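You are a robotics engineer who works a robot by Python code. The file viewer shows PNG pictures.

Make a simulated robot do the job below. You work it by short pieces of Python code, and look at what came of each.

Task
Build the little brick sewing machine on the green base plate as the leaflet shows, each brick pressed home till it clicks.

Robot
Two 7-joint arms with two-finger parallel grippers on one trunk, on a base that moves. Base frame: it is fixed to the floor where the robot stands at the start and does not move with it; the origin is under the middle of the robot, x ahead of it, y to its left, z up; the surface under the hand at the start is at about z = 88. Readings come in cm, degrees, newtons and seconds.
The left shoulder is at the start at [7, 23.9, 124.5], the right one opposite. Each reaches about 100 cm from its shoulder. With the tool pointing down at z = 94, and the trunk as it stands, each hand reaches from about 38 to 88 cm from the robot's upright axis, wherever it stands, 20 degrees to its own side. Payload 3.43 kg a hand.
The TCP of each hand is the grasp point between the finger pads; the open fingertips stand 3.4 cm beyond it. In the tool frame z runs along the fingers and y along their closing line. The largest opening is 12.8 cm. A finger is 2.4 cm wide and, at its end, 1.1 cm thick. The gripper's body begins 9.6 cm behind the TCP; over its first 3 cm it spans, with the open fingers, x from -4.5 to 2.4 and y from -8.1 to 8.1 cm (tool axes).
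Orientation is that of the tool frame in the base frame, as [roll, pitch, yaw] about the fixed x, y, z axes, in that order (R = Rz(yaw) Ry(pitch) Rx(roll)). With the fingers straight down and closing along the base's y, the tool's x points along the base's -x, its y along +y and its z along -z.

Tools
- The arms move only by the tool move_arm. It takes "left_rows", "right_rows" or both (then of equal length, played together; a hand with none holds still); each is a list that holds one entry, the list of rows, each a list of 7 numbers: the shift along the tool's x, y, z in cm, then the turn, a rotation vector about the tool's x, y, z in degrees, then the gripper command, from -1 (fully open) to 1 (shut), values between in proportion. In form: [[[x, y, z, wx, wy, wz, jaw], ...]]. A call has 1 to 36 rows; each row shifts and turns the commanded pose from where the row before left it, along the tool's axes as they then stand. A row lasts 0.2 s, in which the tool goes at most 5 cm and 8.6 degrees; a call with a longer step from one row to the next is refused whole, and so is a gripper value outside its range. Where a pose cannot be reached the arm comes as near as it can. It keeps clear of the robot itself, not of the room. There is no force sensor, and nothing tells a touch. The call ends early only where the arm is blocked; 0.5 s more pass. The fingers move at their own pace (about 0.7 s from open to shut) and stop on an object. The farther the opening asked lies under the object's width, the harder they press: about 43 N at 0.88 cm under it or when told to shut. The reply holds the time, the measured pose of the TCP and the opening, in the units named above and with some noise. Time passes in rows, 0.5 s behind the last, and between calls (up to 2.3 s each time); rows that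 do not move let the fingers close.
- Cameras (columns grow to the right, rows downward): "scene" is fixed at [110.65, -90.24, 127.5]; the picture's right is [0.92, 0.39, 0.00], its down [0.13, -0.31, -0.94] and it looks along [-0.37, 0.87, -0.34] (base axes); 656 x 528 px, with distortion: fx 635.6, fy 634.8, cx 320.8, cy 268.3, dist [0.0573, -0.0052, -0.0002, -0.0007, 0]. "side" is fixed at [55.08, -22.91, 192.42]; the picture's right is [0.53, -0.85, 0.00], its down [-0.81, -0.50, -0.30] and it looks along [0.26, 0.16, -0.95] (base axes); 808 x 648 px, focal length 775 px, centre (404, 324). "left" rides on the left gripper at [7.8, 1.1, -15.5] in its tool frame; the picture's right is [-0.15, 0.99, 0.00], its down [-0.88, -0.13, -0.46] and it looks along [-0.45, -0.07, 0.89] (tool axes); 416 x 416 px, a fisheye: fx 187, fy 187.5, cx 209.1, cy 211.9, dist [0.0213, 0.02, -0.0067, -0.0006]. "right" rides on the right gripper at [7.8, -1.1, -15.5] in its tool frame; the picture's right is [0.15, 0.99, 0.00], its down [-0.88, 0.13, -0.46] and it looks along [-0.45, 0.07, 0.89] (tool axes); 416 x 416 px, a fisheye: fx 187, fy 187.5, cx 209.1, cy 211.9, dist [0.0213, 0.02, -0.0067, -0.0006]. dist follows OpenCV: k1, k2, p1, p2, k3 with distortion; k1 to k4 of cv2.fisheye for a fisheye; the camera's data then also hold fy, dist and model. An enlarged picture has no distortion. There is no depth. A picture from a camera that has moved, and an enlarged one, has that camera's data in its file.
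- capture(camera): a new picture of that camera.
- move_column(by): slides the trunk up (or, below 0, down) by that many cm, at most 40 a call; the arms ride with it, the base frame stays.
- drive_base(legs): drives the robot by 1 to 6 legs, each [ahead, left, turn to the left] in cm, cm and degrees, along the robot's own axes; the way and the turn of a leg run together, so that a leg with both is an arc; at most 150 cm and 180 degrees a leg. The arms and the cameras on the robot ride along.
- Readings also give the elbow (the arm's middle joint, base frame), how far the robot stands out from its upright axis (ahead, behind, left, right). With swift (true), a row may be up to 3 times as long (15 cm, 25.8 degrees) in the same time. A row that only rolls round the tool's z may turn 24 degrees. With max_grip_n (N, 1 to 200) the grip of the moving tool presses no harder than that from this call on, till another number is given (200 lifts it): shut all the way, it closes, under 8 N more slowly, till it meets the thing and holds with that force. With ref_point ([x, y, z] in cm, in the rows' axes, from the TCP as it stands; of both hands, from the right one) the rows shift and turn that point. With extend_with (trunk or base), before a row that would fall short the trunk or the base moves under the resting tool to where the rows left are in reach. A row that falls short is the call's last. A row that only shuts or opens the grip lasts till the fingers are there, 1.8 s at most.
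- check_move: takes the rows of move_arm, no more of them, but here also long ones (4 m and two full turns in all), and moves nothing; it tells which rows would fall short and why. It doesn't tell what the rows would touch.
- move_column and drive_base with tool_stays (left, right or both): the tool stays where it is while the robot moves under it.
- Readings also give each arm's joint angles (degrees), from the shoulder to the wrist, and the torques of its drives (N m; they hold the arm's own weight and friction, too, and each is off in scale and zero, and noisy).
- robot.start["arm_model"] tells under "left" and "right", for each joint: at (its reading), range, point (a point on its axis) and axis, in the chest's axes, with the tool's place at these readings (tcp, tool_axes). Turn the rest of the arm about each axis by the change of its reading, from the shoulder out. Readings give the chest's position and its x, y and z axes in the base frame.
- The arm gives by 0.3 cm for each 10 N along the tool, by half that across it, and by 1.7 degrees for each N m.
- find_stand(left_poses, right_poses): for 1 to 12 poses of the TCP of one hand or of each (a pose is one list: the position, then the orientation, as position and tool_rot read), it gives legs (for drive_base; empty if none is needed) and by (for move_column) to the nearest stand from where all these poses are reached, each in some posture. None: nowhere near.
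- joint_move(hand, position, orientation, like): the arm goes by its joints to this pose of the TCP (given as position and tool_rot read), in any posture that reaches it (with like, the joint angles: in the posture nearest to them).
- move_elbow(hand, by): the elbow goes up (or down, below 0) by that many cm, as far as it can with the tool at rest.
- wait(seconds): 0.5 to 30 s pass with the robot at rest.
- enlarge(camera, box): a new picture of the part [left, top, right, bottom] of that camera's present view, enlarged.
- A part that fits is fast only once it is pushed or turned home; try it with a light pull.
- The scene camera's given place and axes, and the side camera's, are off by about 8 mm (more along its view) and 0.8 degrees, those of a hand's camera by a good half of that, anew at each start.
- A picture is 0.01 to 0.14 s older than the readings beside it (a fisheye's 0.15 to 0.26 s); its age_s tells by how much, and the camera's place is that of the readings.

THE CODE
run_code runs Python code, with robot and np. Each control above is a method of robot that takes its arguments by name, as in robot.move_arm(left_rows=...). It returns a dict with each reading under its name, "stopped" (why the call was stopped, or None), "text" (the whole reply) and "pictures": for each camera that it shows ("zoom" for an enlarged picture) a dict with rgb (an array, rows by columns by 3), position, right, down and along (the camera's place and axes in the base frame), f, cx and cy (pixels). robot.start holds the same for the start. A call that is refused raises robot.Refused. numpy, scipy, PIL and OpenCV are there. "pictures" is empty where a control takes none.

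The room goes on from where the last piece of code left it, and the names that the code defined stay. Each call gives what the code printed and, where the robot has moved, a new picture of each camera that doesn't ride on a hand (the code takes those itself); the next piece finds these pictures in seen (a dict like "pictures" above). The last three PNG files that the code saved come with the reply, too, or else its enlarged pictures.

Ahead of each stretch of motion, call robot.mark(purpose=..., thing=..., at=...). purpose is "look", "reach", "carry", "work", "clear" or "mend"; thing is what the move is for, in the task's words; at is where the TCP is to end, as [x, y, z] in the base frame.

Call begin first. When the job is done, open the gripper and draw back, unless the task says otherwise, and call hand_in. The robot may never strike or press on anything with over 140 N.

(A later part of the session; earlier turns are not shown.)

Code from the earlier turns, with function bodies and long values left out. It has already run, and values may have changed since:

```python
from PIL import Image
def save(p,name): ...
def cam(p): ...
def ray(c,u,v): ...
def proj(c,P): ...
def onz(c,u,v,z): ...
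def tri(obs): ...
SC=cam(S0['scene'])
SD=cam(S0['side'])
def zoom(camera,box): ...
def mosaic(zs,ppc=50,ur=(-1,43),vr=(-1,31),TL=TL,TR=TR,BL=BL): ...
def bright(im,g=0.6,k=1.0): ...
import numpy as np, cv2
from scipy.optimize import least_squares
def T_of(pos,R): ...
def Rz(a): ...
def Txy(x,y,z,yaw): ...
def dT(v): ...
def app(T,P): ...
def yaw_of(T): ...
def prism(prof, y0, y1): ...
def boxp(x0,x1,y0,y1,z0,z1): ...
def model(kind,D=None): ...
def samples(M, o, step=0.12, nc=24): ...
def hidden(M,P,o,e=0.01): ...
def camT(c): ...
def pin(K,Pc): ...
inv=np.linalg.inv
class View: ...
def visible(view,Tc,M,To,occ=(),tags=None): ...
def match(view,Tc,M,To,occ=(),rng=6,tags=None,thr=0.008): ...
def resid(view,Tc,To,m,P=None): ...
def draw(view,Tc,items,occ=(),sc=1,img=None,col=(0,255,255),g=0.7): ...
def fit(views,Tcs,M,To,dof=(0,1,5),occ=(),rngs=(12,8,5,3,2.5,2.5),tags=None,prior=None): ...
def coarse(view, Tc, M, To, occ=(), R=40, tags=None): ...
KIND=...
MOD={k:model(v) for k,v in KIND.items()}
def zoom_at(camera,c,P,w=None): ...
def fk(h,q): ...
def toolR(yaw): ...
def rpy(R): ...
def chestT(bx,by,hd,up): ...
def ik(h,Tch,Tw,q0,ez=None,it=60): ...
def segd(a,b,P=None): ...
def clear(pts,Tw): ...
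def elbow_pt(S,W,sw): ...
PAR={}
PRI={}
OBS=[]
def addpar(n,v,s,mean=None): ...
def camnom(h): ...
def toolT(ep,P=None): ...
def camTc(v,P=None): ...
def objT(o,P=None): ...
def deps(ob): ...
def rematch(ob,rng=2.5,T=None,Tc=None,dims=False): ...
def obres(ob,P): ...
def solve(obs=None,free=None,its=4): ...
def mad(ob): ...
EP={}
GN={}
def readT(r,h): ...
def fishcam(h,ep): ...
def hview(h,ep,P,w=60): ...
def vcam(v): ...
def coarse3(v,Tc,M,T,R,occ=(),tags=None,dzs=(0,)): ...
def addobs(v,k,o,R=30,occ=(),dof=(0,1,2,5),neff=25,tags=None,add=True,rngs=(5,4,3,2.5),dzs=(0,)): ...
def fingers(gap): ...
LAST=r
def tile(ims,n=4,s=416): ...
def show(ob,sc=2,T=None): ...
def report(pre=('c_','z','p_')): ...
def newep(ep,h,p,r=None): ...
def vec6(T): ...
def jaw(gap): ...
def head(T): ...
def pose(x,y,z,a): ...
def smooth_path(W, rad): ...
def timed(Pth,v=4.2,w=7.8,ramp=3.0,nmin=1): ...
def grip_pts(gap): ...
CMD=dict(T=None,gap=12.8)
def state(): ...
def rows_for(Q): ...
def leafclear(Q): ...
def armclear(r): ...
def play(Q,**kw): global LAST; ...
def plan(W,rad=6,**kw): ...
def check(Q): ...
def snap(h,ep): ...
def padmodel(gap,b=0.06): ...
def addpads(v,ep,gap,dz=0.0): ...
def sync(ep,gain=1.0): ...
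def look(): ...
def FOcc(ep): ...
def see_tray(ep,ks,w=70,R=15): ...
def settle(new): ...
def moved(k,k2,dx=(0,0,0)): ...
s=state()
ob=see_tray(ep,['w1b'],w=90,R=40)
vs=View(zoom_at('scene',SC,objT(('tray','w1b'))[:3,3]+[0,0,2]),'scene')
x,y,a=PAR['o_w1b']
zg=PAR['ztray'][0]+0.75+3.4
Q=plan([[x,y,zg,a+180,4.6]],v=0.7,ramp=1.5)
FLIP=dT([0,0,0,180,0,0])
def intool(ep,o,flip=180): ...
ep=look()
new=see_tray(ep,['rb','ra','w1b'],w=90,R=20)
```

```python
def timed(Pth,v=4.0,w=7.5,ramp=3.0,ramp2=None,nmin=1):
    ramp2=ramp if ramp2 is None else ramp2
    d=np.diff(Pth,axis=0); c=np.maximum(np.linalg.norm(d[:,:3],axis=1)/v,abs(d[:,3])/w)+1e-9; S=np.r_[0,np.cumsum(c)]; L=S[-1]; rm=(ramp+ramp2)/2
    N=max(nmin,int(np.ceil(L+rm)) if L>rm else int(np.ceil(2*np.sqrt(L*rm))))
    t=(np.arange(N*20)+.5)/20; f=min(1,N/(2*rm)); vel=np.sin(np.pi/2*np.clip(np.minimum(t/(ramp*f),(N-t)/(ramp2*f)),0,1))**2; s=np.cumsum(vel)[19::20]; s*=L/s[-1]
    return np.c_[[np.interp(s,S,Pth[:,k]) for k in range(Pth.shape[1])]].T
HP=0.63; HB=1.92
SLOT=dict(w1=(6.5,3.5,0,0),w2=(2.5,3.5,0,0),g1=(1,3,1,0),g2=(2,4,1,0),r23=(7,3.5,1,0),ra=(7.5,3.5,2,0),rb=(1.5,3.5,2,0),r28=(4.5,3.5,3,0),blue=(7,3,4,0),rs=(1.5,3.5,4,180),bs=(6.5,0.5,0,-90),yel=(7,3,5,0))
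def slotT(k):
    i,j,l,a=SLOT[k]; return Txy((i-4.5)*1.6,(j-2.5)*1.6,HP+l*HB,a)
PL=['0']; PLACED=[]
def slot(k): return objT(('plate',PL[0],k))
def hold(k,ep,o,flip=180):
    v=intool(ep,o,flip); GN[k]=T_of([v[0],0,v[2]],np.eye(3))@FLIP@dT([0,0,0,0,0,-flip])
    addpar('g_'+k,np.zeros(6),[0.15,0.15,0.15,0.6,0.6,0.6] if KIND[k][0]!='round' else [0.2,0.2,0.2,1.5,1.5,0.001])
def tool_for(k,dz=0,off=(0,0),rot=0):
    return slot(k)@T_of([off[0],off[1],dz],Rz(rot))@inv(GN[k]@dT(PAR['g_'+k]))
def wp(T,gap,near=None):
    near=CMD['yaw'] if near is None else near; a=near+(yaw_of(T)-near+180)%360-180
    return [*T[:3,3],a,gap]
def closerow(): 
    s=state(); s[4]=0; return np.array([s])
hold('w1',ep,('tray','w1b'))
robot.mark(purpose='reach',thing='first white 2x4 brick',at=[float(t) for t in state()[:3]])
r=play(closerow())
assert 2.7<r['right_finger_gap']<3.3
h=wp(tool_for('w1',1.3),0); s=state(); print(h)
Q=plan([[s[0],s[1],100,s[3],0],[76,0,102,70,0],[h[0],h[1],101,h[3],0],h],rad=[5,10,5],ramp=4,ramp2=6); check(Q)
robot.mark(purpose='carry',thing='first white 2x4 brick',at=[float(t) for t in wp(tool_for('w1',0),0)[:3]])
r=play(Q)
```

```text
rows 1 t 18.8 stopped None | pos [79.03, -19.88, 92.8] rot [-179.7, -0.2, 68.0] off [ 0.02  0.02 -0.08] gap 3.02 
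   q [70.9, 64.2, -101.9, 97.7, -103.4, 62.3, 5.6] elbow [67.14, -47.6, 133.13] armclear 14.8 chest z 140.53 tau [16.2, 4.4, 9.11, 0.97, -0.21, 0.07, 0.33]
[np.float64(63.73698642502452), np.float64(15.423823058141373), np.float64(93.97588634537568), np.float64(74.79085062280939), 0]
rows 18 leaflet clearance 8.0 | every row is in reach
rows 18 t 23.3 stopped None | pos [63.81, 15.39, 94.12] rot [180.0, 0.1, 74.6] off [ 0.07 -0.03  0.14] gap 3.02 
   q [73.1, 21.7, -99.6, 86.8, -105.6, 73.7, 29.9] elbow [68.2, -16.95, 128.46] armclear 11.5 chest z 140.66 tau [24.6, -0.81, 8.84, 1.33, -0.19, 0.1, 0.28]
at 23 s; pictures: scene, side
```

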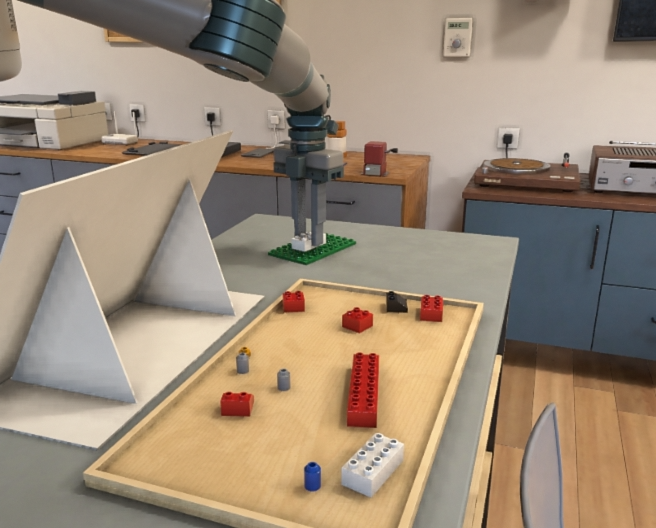

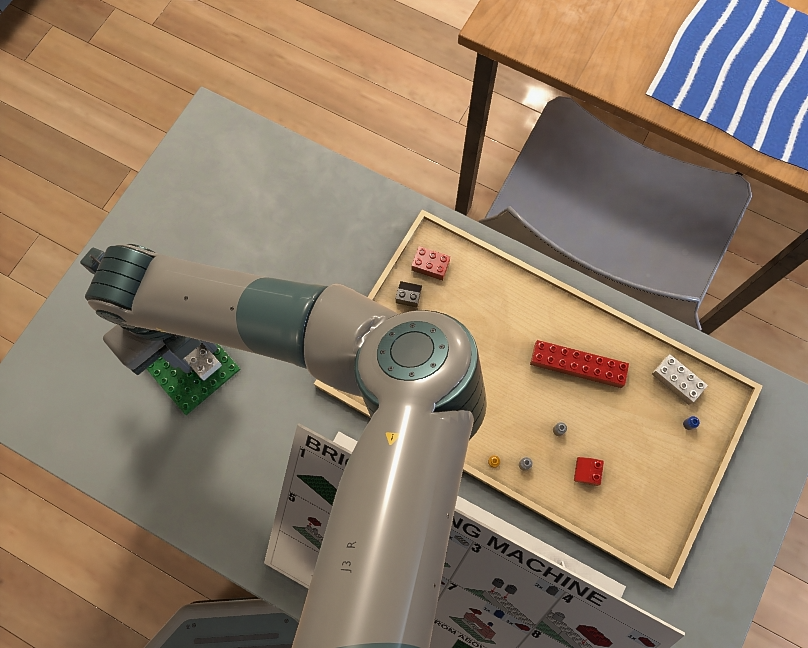

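```python
def gripocc(ep):
    g=LAST['right_finger_gap']; F=dict(polys=[boxp(-1.25,1.25,g/2+0.02,g/2+1.2,-9.6,3.42),boxp(-1.25,1.25,-g/2-1.2,-g/2-0.02,-9.6,3.42),boxp(-1.3,1.3,g/2+0.02,g/2+1.7,-9.6,-0.4),boxp(-1.3,1.3,-g/2-1.7,-g/2-0.02,-9.6,-0.4),boxp(-2.6,2.6,-7.2,7.2,-16,-9.6),boxp(-4.6,0,-2,2,-15,-9.8),boxp(-4.5,4.5,-4.5,4.5,-30,-17)],cyls=[],e=-0.03)
    return (F,('tool',ep,np.eye(4)))
def fingocc(ep):
    F,o=gripocc(ep); return (dict(F,polys=F['polys'][:5]),o)
def cview(name,P,w=None): return View(zoom_at(name,SC if name=='scene' else SD,P,w),name)
def survey(ep,k=None,targets=None,cams=('right','scene','side'),R=10,hw=80):
    # k: the held brick (or None); targets: parts of the build to fit
    items=[('plate',('plate',PL[0]))]+[(q,('plate',PL[0],q)) for q in PLACED]
    if k: items.append((k,('held',k,ep)))
    P=objT(items[-1][1])[:3,3]+[0,0,0.6]; new=[]; views=[]
    for c in cams:
        if c=='right':
            vs=[hview('right',ep,P,hw),hview('right',ep,objT(items[0][1])[:3,3],125)]
        else: vs=[cview(c,P)]
        for iv,v in enumerate(vs):
            views.append(v)
            for q,o in items:
                if iv==1 and q==k: continue
                if targets is not None and q!=k and q not in targets: continue
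                occ=[x for x in items if x[0]!=q]+[fingocc(ep) if c=='right' else gripocc(ep)]
                oc=[(MOD[a] if isinstance(a,str) else a,objT(b)) for a,b in occ]
                if visible(v,camTc(v),MOD[q],objT(o),oc)[3].sum()<(40 if q==k else 90): continue
                ob=addobs(v,q,o,R=R,occ=occ,neff=(40 if q=='plate' else 20)*(1 if c=='right' else 0.6),dof=(0,1,2,5) if c=='right' else (0,1,5)); ob['ep']=ep; new.append(ob)
    return new,views,items
def err(k,ep): return vec6(inv(slot(k))@objT(('held',k,ep)))
def overlay(views,items,ep,n=2,s=800,name='a.png',crop=True):
    ims=[]
    for v in views:
        F,o=fingocc(ep) if v.name=='right' else gripocc(ep)
        im=draw(v,camTc(v),[(MOD[q],objT(o_)) for q,o_ in items],occ=[(F,objT(o))],sc=2)
        H,W=im.shape[:2]; ims.append(im[:,(W-H)//2:(W-H)//2+H])
    tile(ims,n,s).save(name)
ep=look(); new,views,items=survey(ep,'w1',R=14)
for ob in new: print(ob['v'].name,ob['k'],vec6(inv(objT(ob['o']))@ob['T']),ob['mad'],len(ob['m']['P']))
settle(new); report(('c_r','z','p_','g_','n_'+ep))
print('err',err('w1',ep),'actual-cmd',vec6(inv(CMD['T'])@toolT(ep)))
overlay(views,items,ep)
```

```text
right plate [ 0.09  0.12  0.11  0.    0.   -0.08] 0.25 576
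right w1 [ 0.05 -0.01  0.07 -0.   -0.    0.02] 0.25 628
right plate [ 0.1   0.13  0.09  0.    0.   -0.04] 0.21 2681
scene plate [0.   0.   0.   0.   0.   0.01] 0.41 2824
scene w1 [ 0.23  0.12 -0.    0.   -0.   -0.21] 0.31 440
side plate [ 0.   -0.    0.    0.    0.    0.01] 0.23 1355
side w1 [ 0.06 -0.05 -0.    0.   -0.    0.08] 0.31 359
mad [0.26, 0.55, 0.24, 0.38, 0.47, 0.23, 0.73]
c_right [ 0.29  0.1   0.89  0.73  0.12 -0.05] [0.02 0.03 0.02 0.04 0.04 0.05]
ztray [88.72] [0.03]
ztab [87.93] [0.03]
p_0 [  63.09   18.98 -105.24] [0.04 0.03 0.05]
g_w1 [ 0.11  0.03 -0.04  0.45 -0.45  0.29] [0.02 0.01 0.02 0.25 0.18 0.11]
n_R7 [ 0.07 -0.07  0.07  0.08  0.03 -0.06] [0.03 0.03 0.03 0.05 0.05 0.04]
err [ 0.06  0.03  1.29  0.38 -0.51  0.21] actual-cmd [ 0.03  0.05 -0.05  0.07 -0.06  0.11]
at 23 s; pictures: a.png
```

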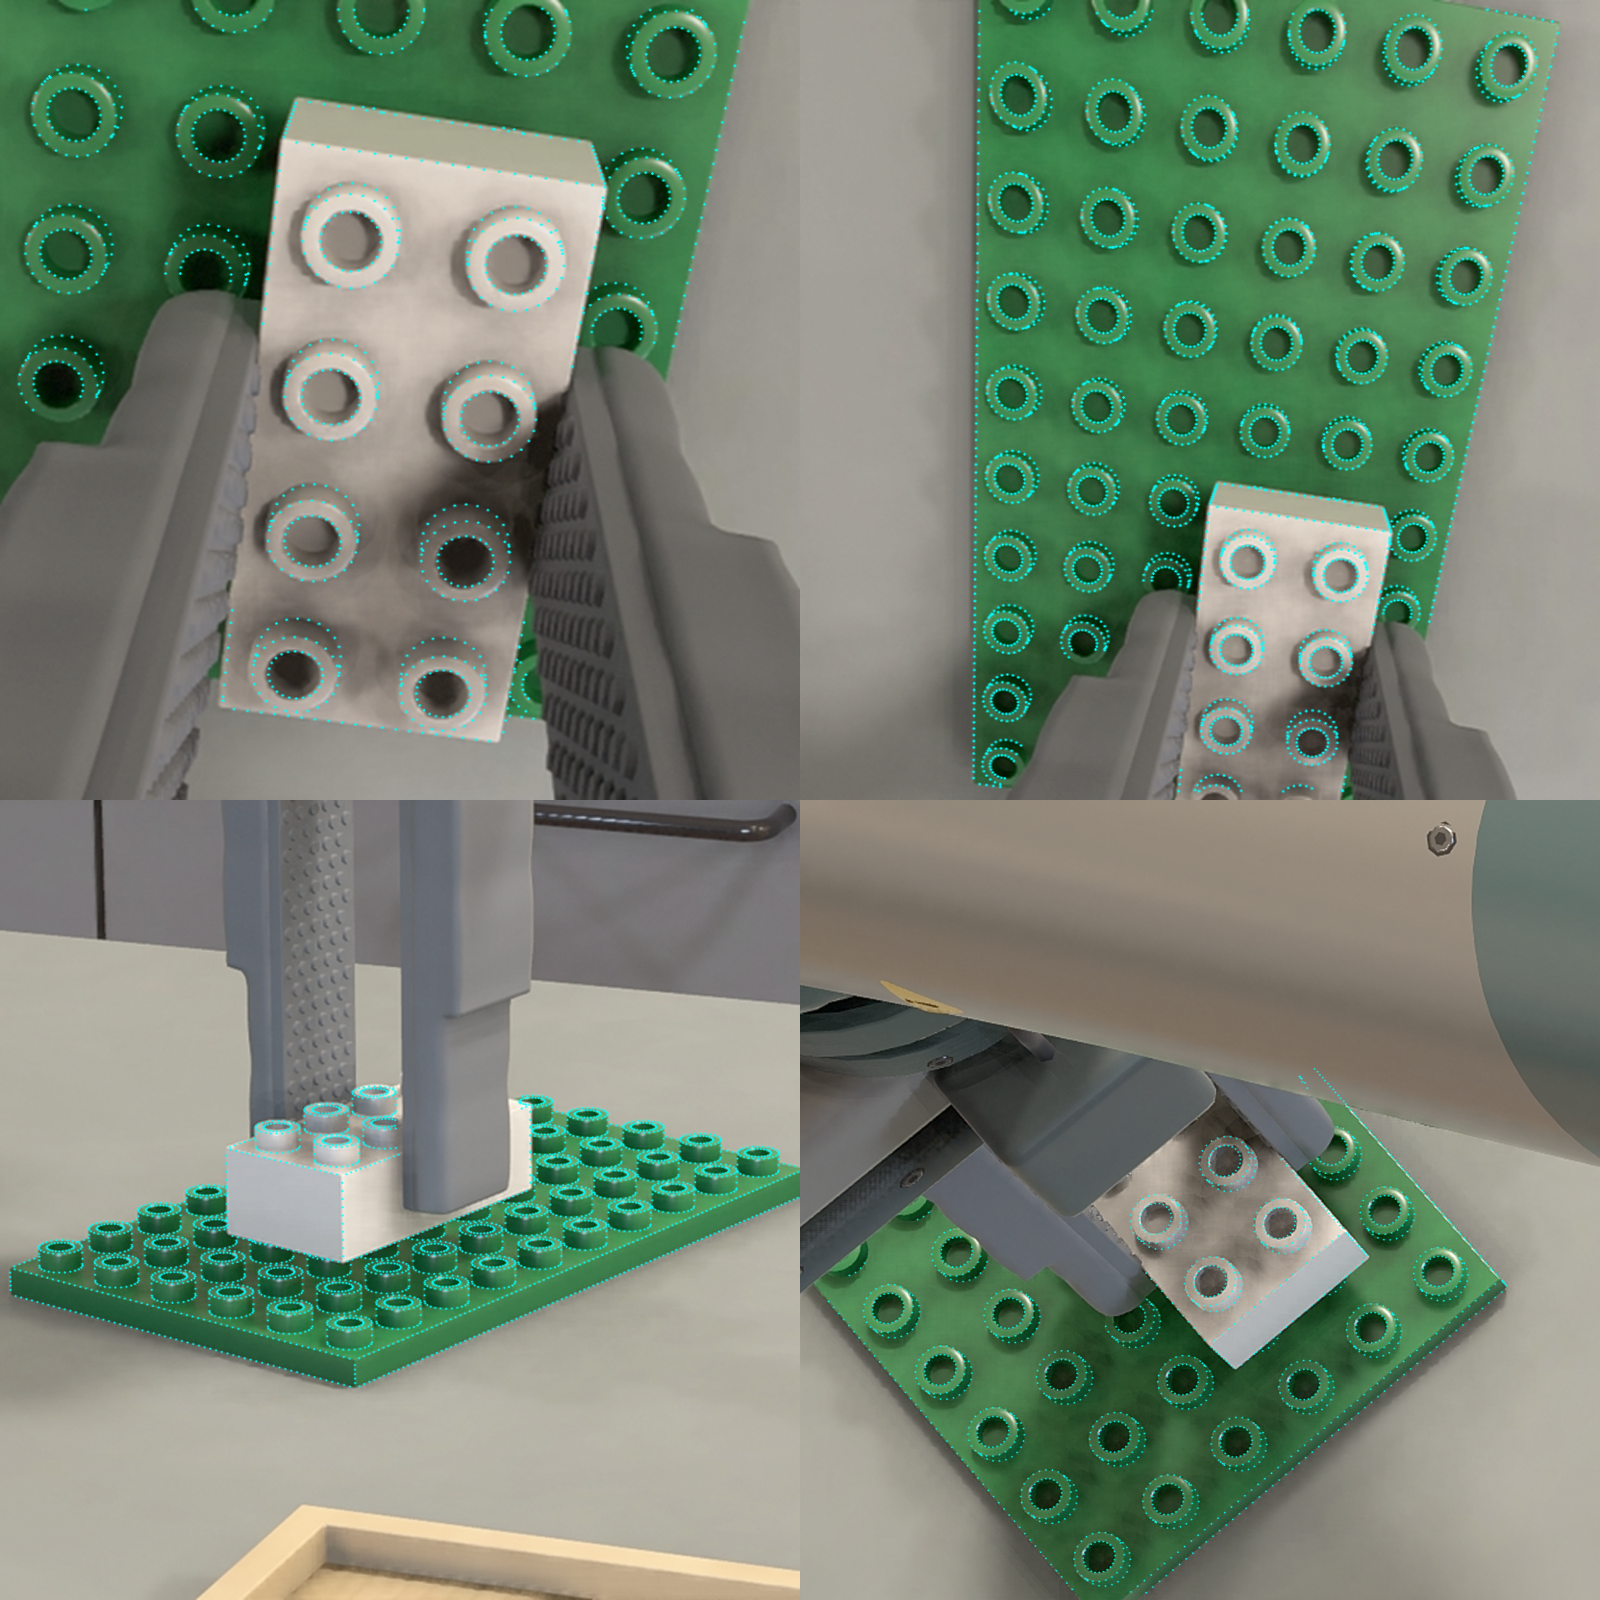

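```python
def drop(new): OBS[:]=[ob for ob in OBS if not any(ob is n for n in new)]
def indep(new,k):
    # brick offset from its slot by each camera on its own
    out={}
    for name in(('right',),('scene','side')):
        obs=[ob for ob in new if ob['v'].name in name]
        if not any(ob['k']==k for ob in obs): continue
        Ts={}
        for held in(True,False):
            sel=[ob for ob in obs if (ob['k']==k)==held]; T0=objT(sel[0]['o']) if held else slot(k)
            rel=[inv(T0)@objT(ob['o']) for ob in sel]; Tc=[camTc(ob['v']) for ob in sel]
            dof=[0,1,2] if (held and KIND[k][0]=='round') else [0,1,2,5]
            def Tx(x):
                v=np.zeros(6); v[dof]=x; return T0@dT(v)
            f=lambda x: np.concatenate([resid(ob['v'],c,Tx(x)@A,ob['m']) for ob,c,A in zip(sel,Tc,rel)]+[x/0.5])
            Ts[held]=Tx(least_squares(f,np.zeros(len(dof)),loss='cauchy',f_scale=0.7).x)
        out[name[0]]=vec6(inv(Ts[False])@Ts[True]); print('  ',name,out[name[0]])
    return out
indep(new,'w1'); prev=new
LAST=robot.wait(seconds=0.5); print(LAST['time'],LAST['right_position'],LAST['right_tool_rot'])
drop(prev); PAR['g_w1'][:]=0; solve(its=2)
ep=look(); new,views,items=survey(ep,'w1',R=14)
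settle(new); settle(new); report(('c_r','z','p_','g_','n_'+ep)); indep(new,'w1')
print('err',err('w1',ep),'actual-cmd',vec6(inv(CMD['T'])@toolT(ep)))
```

```text
('right',) [ 0.03  0.01  1.36  0.38 -0.51 -0.06]
   ('scene', 'side') [ 0.09  0.07  1.32  0.39 -0.51 -0.22]
23.8 [63.81, 15.37, 94.11] [180.0, 0.1, 74.6]
mad [0.27, 0.3, 0.23, 0.39, 0.4, 0.24, 0.36]
mad [0.25, 0.3, 0.23, 0.39, 0.41, 0.24, 0.35]
c_right [ 0.27  0.1   0.89  0.72  0.17 -0.05] [0.02 0.03 0.02 0.04 0.04 0.05]
ztray [88.73] [0.03]
ztab [87.92] [0.03]
p_0 [  63.07   19.   -105.22] [0.04 0.03 0.05]
g_w1 [ 0.08  0.    0.01  0.19 -0.23  0.  ] [0.02 0.01 0.02 0.23 0.17 0.1 ]
n_R8 [ 0.02 -0.03  0.08  0.01  0.   -0.03] [0.03 0.03 0.03 0.05 0.05 0.04]
   ('right',) [ 0.1   0.08  1.37  0.18 -0.33 -0.1 ]
   ('scene', 'side') [ 0.12  0.09  1.32  0.18 -0.33 -0.28]
err [ 0.12  0.08  1.32  0.18 -0.33 -0.12] actual-cmd [-0.04  0.09 -0.02  0.01 -0.1   0.14]
at 24 s; pictures: scene, side, 160_zoom.png, 161_zoom.png, 162_zoom.png
```

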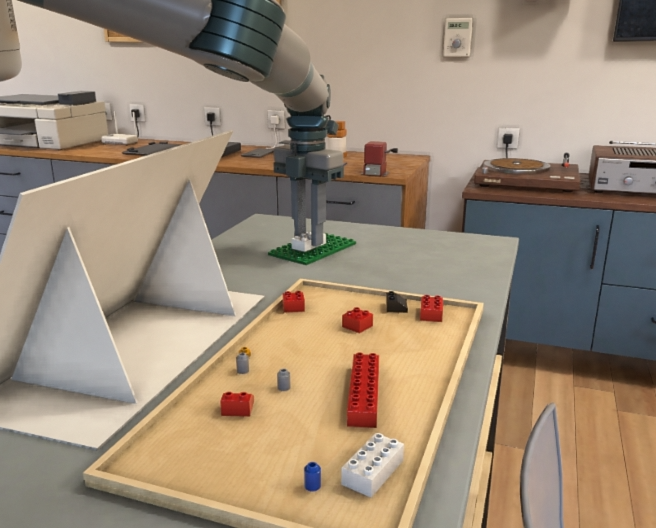

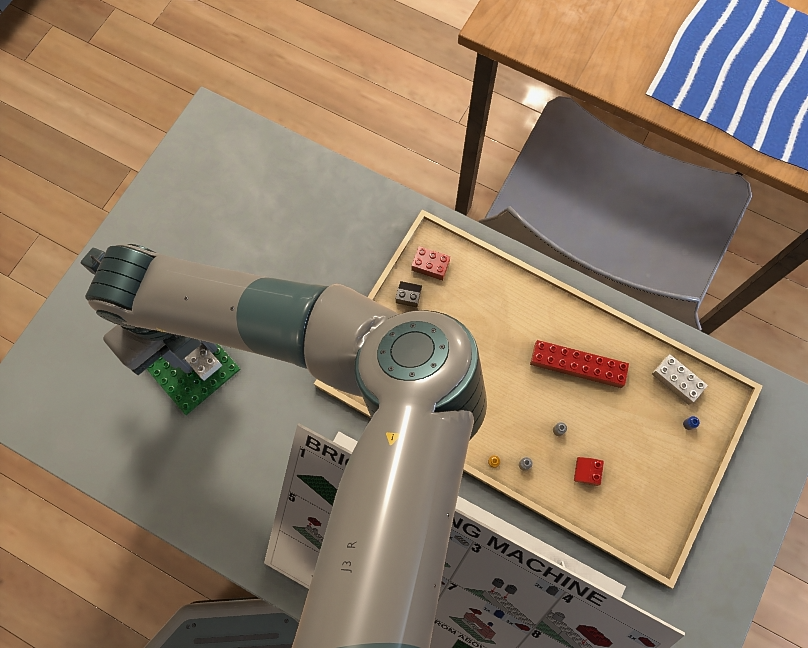

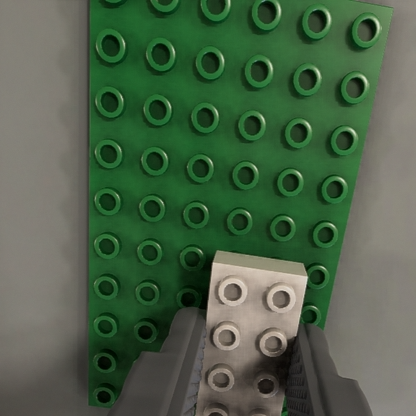

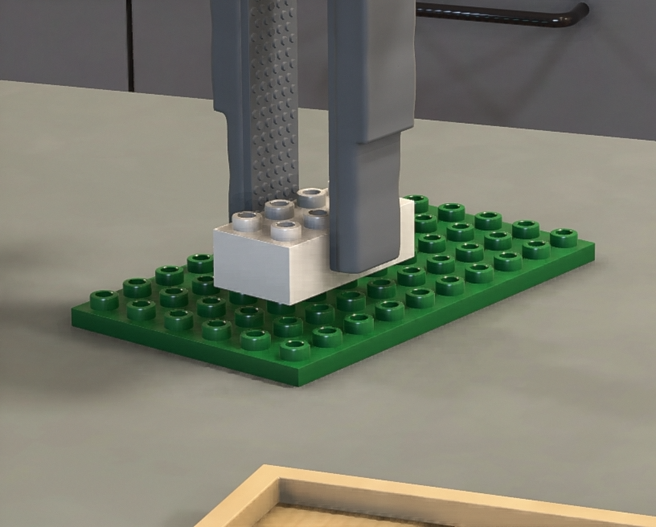

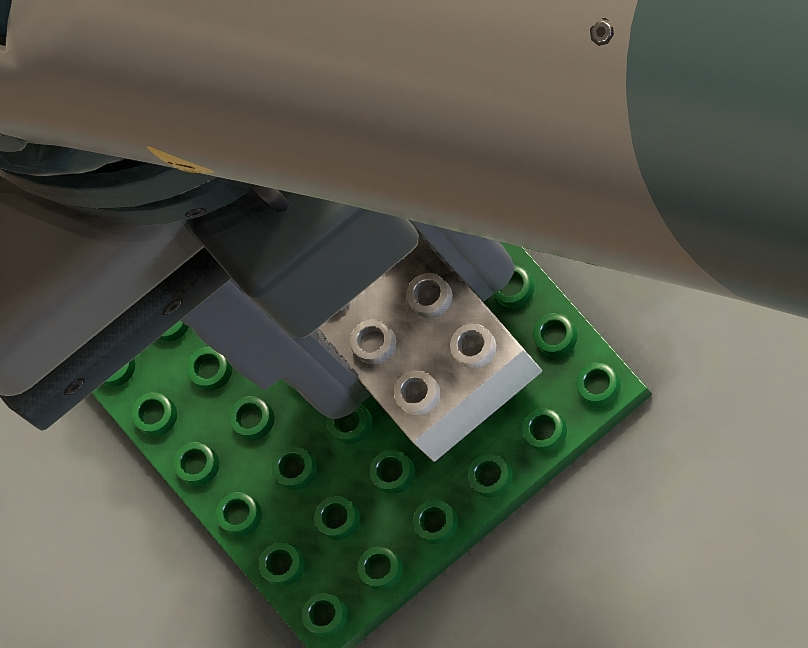

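```python
def level_tool_for(k,dz=0,off=(0,0),rot=0):
    # upright tool that puts the held brick's bottom centre at its slot
    Gk=GN[k]@dT(PAR['g_'+k]); T=tool_for(k,dz,off,rot); R=toolR(yaw_of(T)); P=app(slot(k),[off[0],off[1],dz])
    return T_of(P-R@Gk[:3,3],R)
def rest(Q,n=2): return np.vstack([Q]+[Q[-1:]]*n)
def measure(k,cams=('right','scene','side'),R=12,img=True,verbose=False,hw=80,n=2,s=700):
    ep=look(); new,views,items=survey(ep,k,R=R,cams=cams,hw=hw)
    if verbose:
        for ob in new: print(ob['v'].name,ob['k'],vec6(inv(objT(ob['o']))@ob['T']),ob['mad'],len(ob['m']['P']))
    free=['n_'+ep,'p_'+PL[0]]+(['g_'+k] if k else [])
    base=[ob for ob in OBS if ob['o'][0]=='plate' and ob['o'][1]==PL[0] and ob['v'].name in('side','scene') and not any(ob is x for x in new)][-8:]
    for it in range(3):
        solve(new+base,free,its=2)
        for ob in new: rematch(ob,2.2)
    print('mad',[(ob['v'].name[:2],ob['k'],mad(ob)) for ob in new])
    if k: indep(new,k); print('err',err(k,ep),'grip',PAR['g_'+k])
    print('plate',PAR['p_'+PL[0]],'n',PAR['n_'+ep],'actual-cmd',vec6(inv(CMD['T'])@toolT(ep)))
    if img: overlay([v for i,v in enumerate(views) if not(i==1 and v.name=='right')],items,ep,n=3,s=640)
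    global MEAS; MEAS=(ep,new,views,items)
    return ep
sync(ep)
Q=rest(plan([wp(level_tool_for('w1',0.58),0)],v=0.4,ramp=1,nmin=3)); r=play(Q)
ep=measure('w1')
```

```text
actual-cmd (tool axes) [-0.04  0.09 -0.02  0.01 -0.1   0.14]
rows 5 t 24.9 stopped None | pos [63.77, 15.43, 93.28] rot [180.0, 0.1, 74.8] off [ 0.   -0.06  0.02] gap 3.02 
   q [72.6, 21.4, -99.8, 86.0, -106.0, 73.2, 29.6] elbow [68.21, -16.73, 127.76] armclear 11.1 chest z 140.66 tau [26.03, -1.9, 8.87, 0.65, -0.29, -0.06, 0.27]
mad [('ri', 'plate', 0.27), ('ri', 'w1', 0.31), ('ri', 'plate', 0.25), ('sc', 'plate', 0.42), ('sc', 'w1', 0.43), ('si', 'plate', 0.24), ('si', 'w1', 0.29)]
   ('right',) [ 0.01  0.05  0.68  0.25 -0.33 -0.06]
   ('scene', 'side') [ 0.03  0.06  0.62  0.25 -0.33 -0.24]
err [ 0.03  0.06  0.63  0.25 -0.33 -0.07] grip [ 0.08 -0.   -0.    0.24 -0.2  -0.01]
plate [  63.07   19.   -105.22] n [ 0.07  0.04 -0.    0.    0.01  0.04] actual-cmd [-0.02  0.06 -0.06 -0.01 -0.13  0.06]
at 25 s; pictures: scene, side, a.png
```

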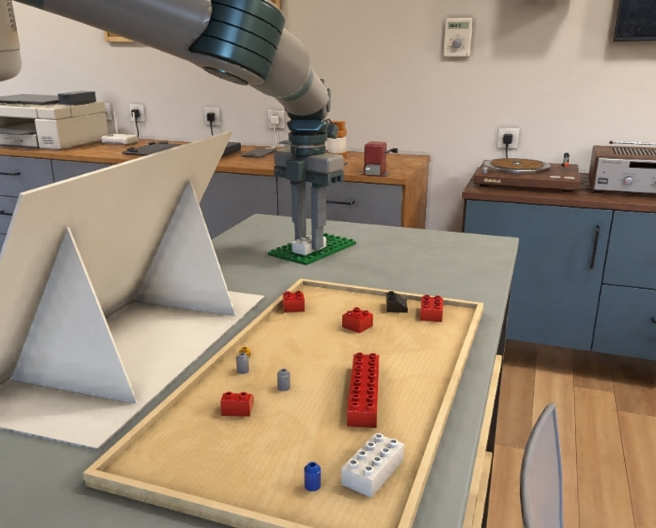

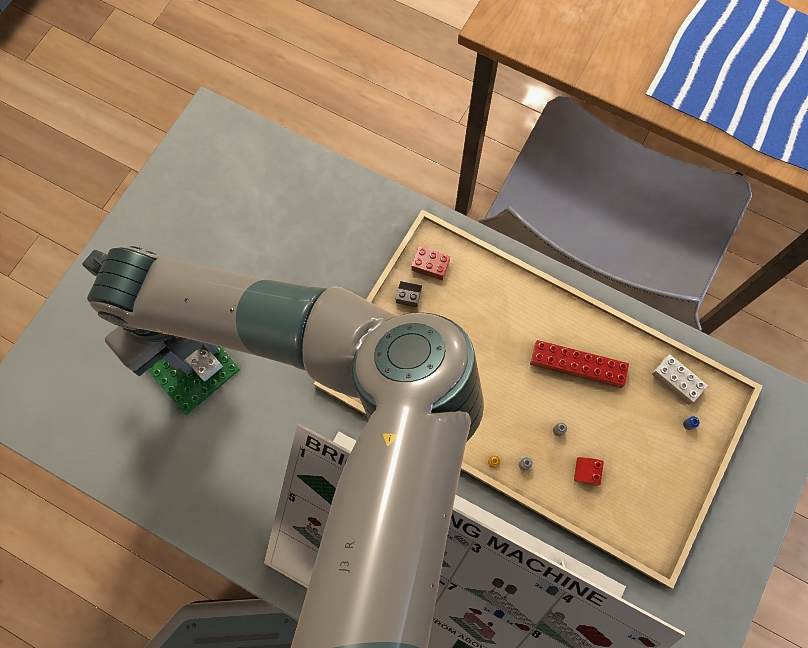

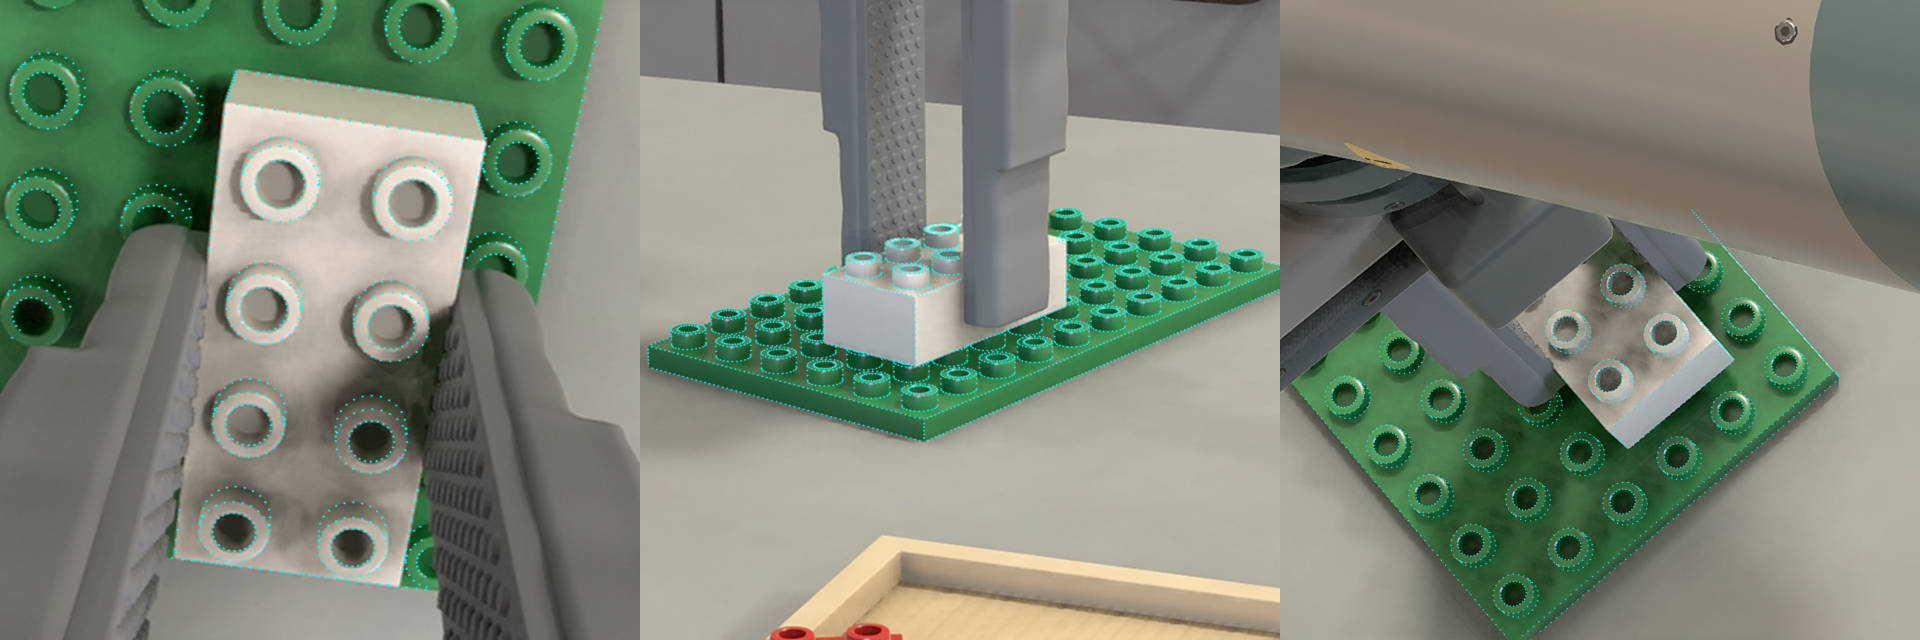

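```python
sync(ep)
robot.mark(purpose='work',thing='first white 2x4 brick',at=[float(t) for t in level_tool_for('w1',0)[:3,3]])
a=wp(level_tool_for('w1',0.42),0); b=wp(level_tool_for('w1',0.15),0); c=wp(level_tool_for('w1',-0.1),0); d=wp(level_tool_for('w1',-0.35),0)
r=play(np.array([a,b,c,d,d]))
ep=measure('w1')
```

```text
actual-cmd (tool axes) [-0.02  0.06 -0.06 -0.01 -0.13  0.06]
rows 5 t 26.1 stopped None | pos [63.7, 15.45, 92.98] rot [179.9, 0.1, 74.8] off [-0.07 -0.04  0.64] gap 3.02 
   q [72.2, 20.9, -99.8, 85.0, -106.0, 73.0, 29.1] elbow [67.89, -16.53, 127.43] armclear 10.9 chest z 140.57 tau [19.05, -2.57, 5.56, -0.98, -0.63, -0.86, 0.18]
mad [('ri', 'plate', 0.26), ('ri', 'w1', 0.32), ('ri', 'plate', 0.23), ('sc', 'plate', 0.63), ('sc', 'w1', 0.59), ('si', 'plate', 0.97), ('si', 'w1', 0.52)]
   ('right',) [-0.02  0.    0.36  0.34 -0.25  0.05]
   ('scene', 'side') [ 0.    0.01  0.32  0.34 -0.25 -0.16]
err [-0.01  0.01  0.33  0.34 -0.25  0.12] grip [ 0.06  0.    0.02  0.26 -0.14  0.11]
plate [  63.07   19.01 -105.22] n [ 0.01  0.08 -0.07  0.03 -0.02 -0.06] actual-cmd [ 0.01  0.   -0.66 -0.08 -0.11 -0.01]
at 26 s; pictures: scene, side, a.png
```

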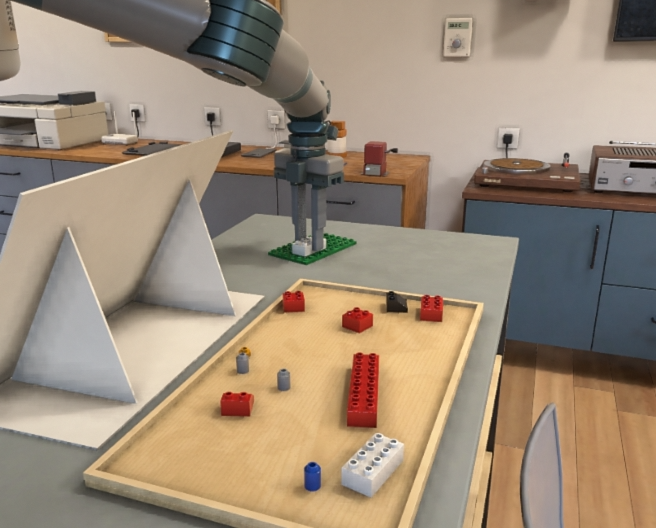

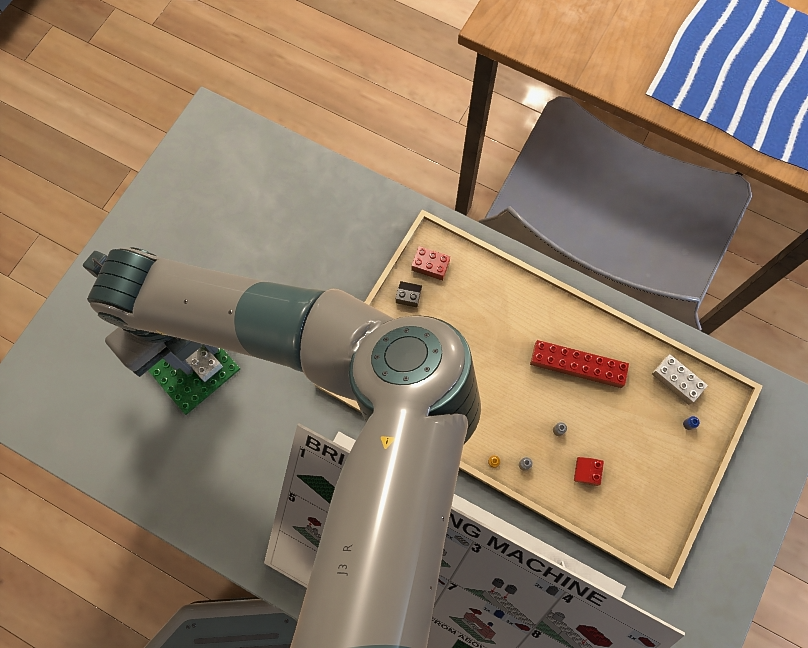

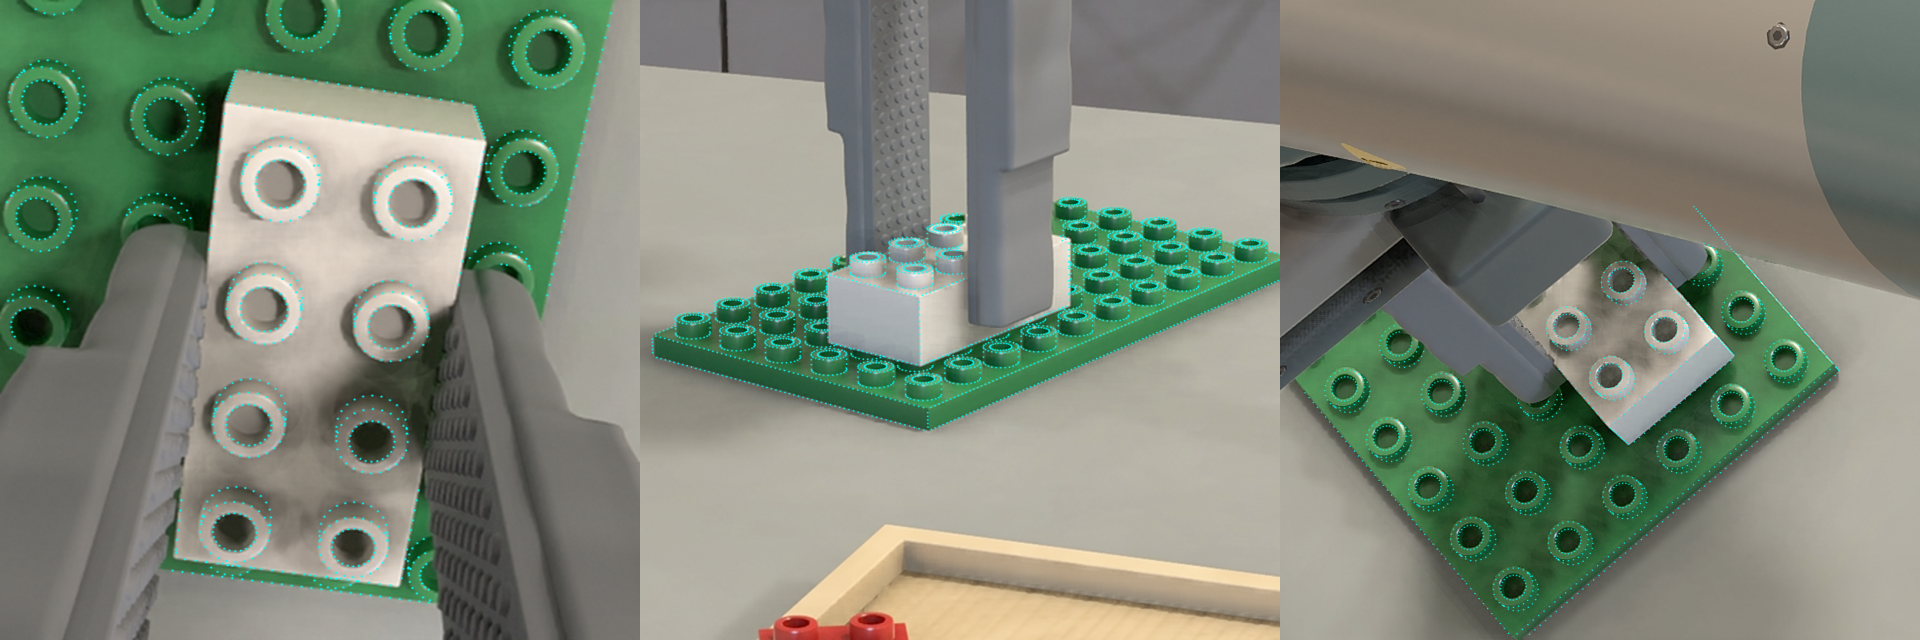

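```python
drop(MEAS[1])
def newplate(s=(0.15,0.15,0.8)):
    n=str(int(PL[0])+1); addpar('p_'+n,PAR['p_'+PL[0]],s); PL[0]=n
def measure(k,cams=('right','scene','side'),R=12,img=True,verbose=False,hw=80,keep=False):
    newplate(); ep=look(); new,views,items=survey(ep,k,R=R,cams=cams,hw=hw)
    if verbose:
        for ob in new: print(ob['v'].name,ob['k'],vec6(inv(objT(ob['o']))@ob['T']),ob['mad'],len(ob['m']['P']))
    free=['n_'+ep,'p_'+PL[0]]+(['g_'+k] if k else [])
    for it in range(3):
        solve(new,free,its=2)
        for ob in new: rematch(ob,2.2)
    bad=[(ob['v'].name[:2],ob['k'],mad(ob)) for ob in new if mad(ob)>0.55]
    print('fits',len(new),'median mad',np.median([mad(ob) for ob in new]),'poor',bad)
    if k: indep(new,k); print('err',err(k,ep),'grip',PAR['g_'+k])
    print('plate',PAR['p_'+PL[0]],'n',PAR['n_'+ep],'actual-cmd',vec6(inv(CMD['T'])@toolT(ep)))
    if img: overlay([v for i,v in enumerate(views) if not(i==1 and v.name=='right')],items,ep,n=3,s=640)
    global MEAS; MEAS=(ep,new,views,items)
    if not keep: drop(new)
    return ep
def vert(dzs,gap=None):
    s=state(); return np.array([[s[0],s[1],s[2]+d,s[3],s[4] if gap is None else gap] for d in dzs])
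r=play(vert([-0.2,-0.4,-0.6,-0.6]))
ep=measure('w1')
```

```text
rows 4 t 27.0 stopped None | pos [63.73, 15.54, 92.61] rot [179.9, 0.0, 74.8] off [-0.04  0.05  0.87] gap 3.02 
   q [71.9, 20.8, -99.8, 84.5, -106.2, 72.7, 28.8] elbow [67.93, -16.49, 127.3] armclear 10.5 chest z 140.55 tau [16.28, -2.06, 4.33, -1.35, -0.74, -1.27, 0.19]
fits 7 median mad 0.28 poor []
   ('right',) [-0.02  0.    0.08  0.3  -0.24  0.05]
   ('scene', 'side') [ 0.    0.01  0.03  0.3  -0.24 -0.12]
err [ 0.    0.01  0.03  0.3  -0.24  0.04] grip [ 0.08 -0.    0.    0.2  -0.16 -0.  ]
plate [  63.1    19.07 -105.29] n [ 0.06  0.   -0.   -0.   -0.02  0.06] actual-cmd [ 0.07  0.02 -0.97 -0.1  -0.08  0.04]
at 27 s; pictures: scene, side, a.png
```

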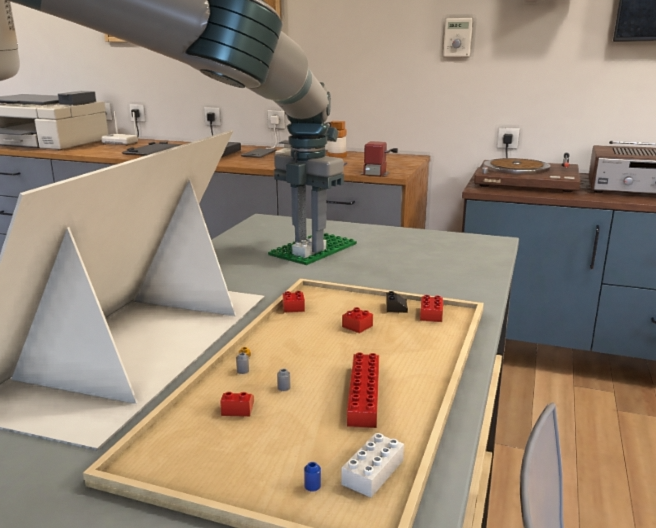

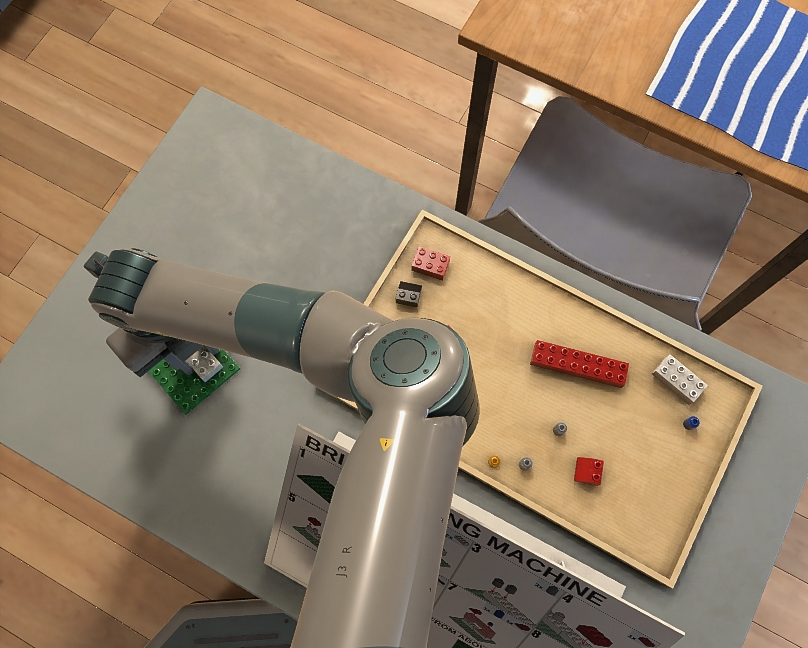

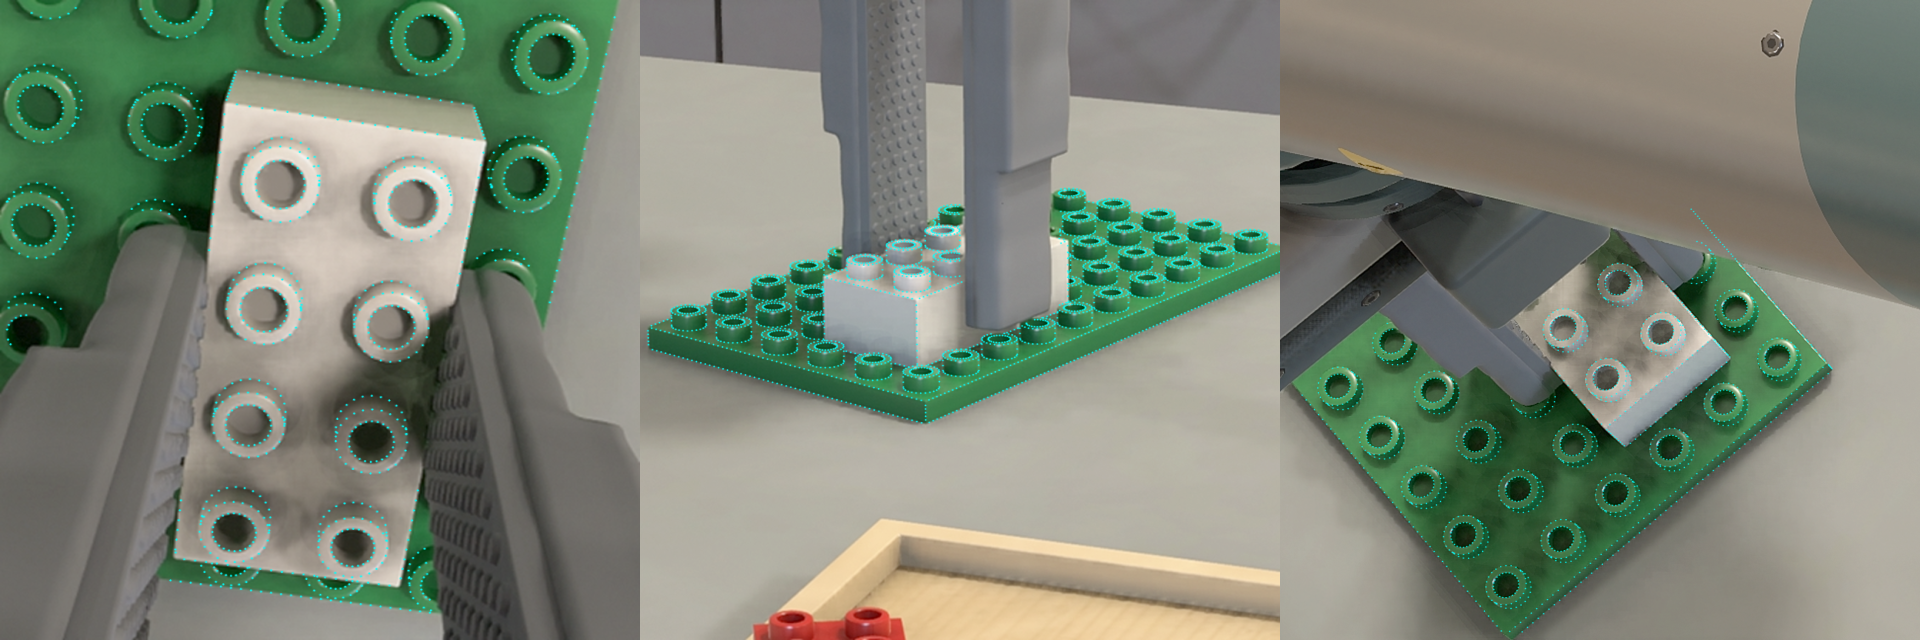

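```python
def lifted(k):
    # heights of plate and held brick by the scene and side cameras
    ep=look(); newplate(); out={}
    items=[('plate',('plate',PL[0]))]+[(q,('plate',PL[0],q)) for q in PLACED]+[(k,('held',k,ep))]
    P=objT(items[-1][1])[:3,3]+[0,0,0.6]
    vs=[cview('scene',(P+objT(items[0][1])[:3,3])/2),cview('side',P),hview('right',ep,P,110)]
    new=[]
    for q,o in (items[0],items[-1]):
        Ts=[]
        for v in vs[:2]:
            occ=[(MOD[a],objT(b)) for a,b in items if a!=q]+[(gripocc(ep)[0],toolT(ep))]
        T=objT(o); best=None
        for dz in(0,0.12,0.24,0.36) if q=='plate' else (-0.1,0.05):
            T1=T.copy(); T1[2,3]+=dz
            T2,info=fit(vs[:2],[camTc(v) for v in vs[:2]],MOD[q],T1,dof=(0,1,2,3,4,5) if q=='plate' else (0,1,2),occ=occ,rngs=(5,4,3,2.2),prior=[.3,.3,.5,1,1,1] if q=='plate' else [.3,.3,.5])
            if best is None or info['mad']<best[1]: best=(T2,info['mad'])
        out[q]=best[0]; print(q,'shift',vec6(inv(T)@best[0]),'mad',round(best[1],2))
    print('brick on plate',vec6(inv(out['plate']@slotT(k))@out[k])[:3])
    Image.fromarray(bright(vs[0].rgb,0.75)).resize((1115,898),Image.LANCZOS).save('a.png')
    return ep,out
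r=play(vert([0.45,0.9,1.1,1.27,1.27]))
ep,out=lifted('w1')
```

```text
rows 5 t 28.1 stopped None | pos [63.76, 15.57, 92.94] rot [180.0, 0.1, 74.8] off [-0.01  0.08 -0.07] gap 3.02 
   q [72.2, 21.0, -99.7, 85.3, -106.1, 73.1, 29.4] elbow [67.82, -16.35, 127.63] armclear 10.8 chest z 140.5 tau [27.28, -0.38, 9.23, 1.93, 0.0, 0.12, 0.14]
plate shift [-0.1  -0.02  0.25  0.02 -0.15 -0.04] mad 0.33
w1 shift [-0.08  0.04 -0.05 -0.    0.   -0.  ] mad 0.34
brick on plate [0.   0.   0.02]
at 28 s; pictures: scene, side, a.png
```

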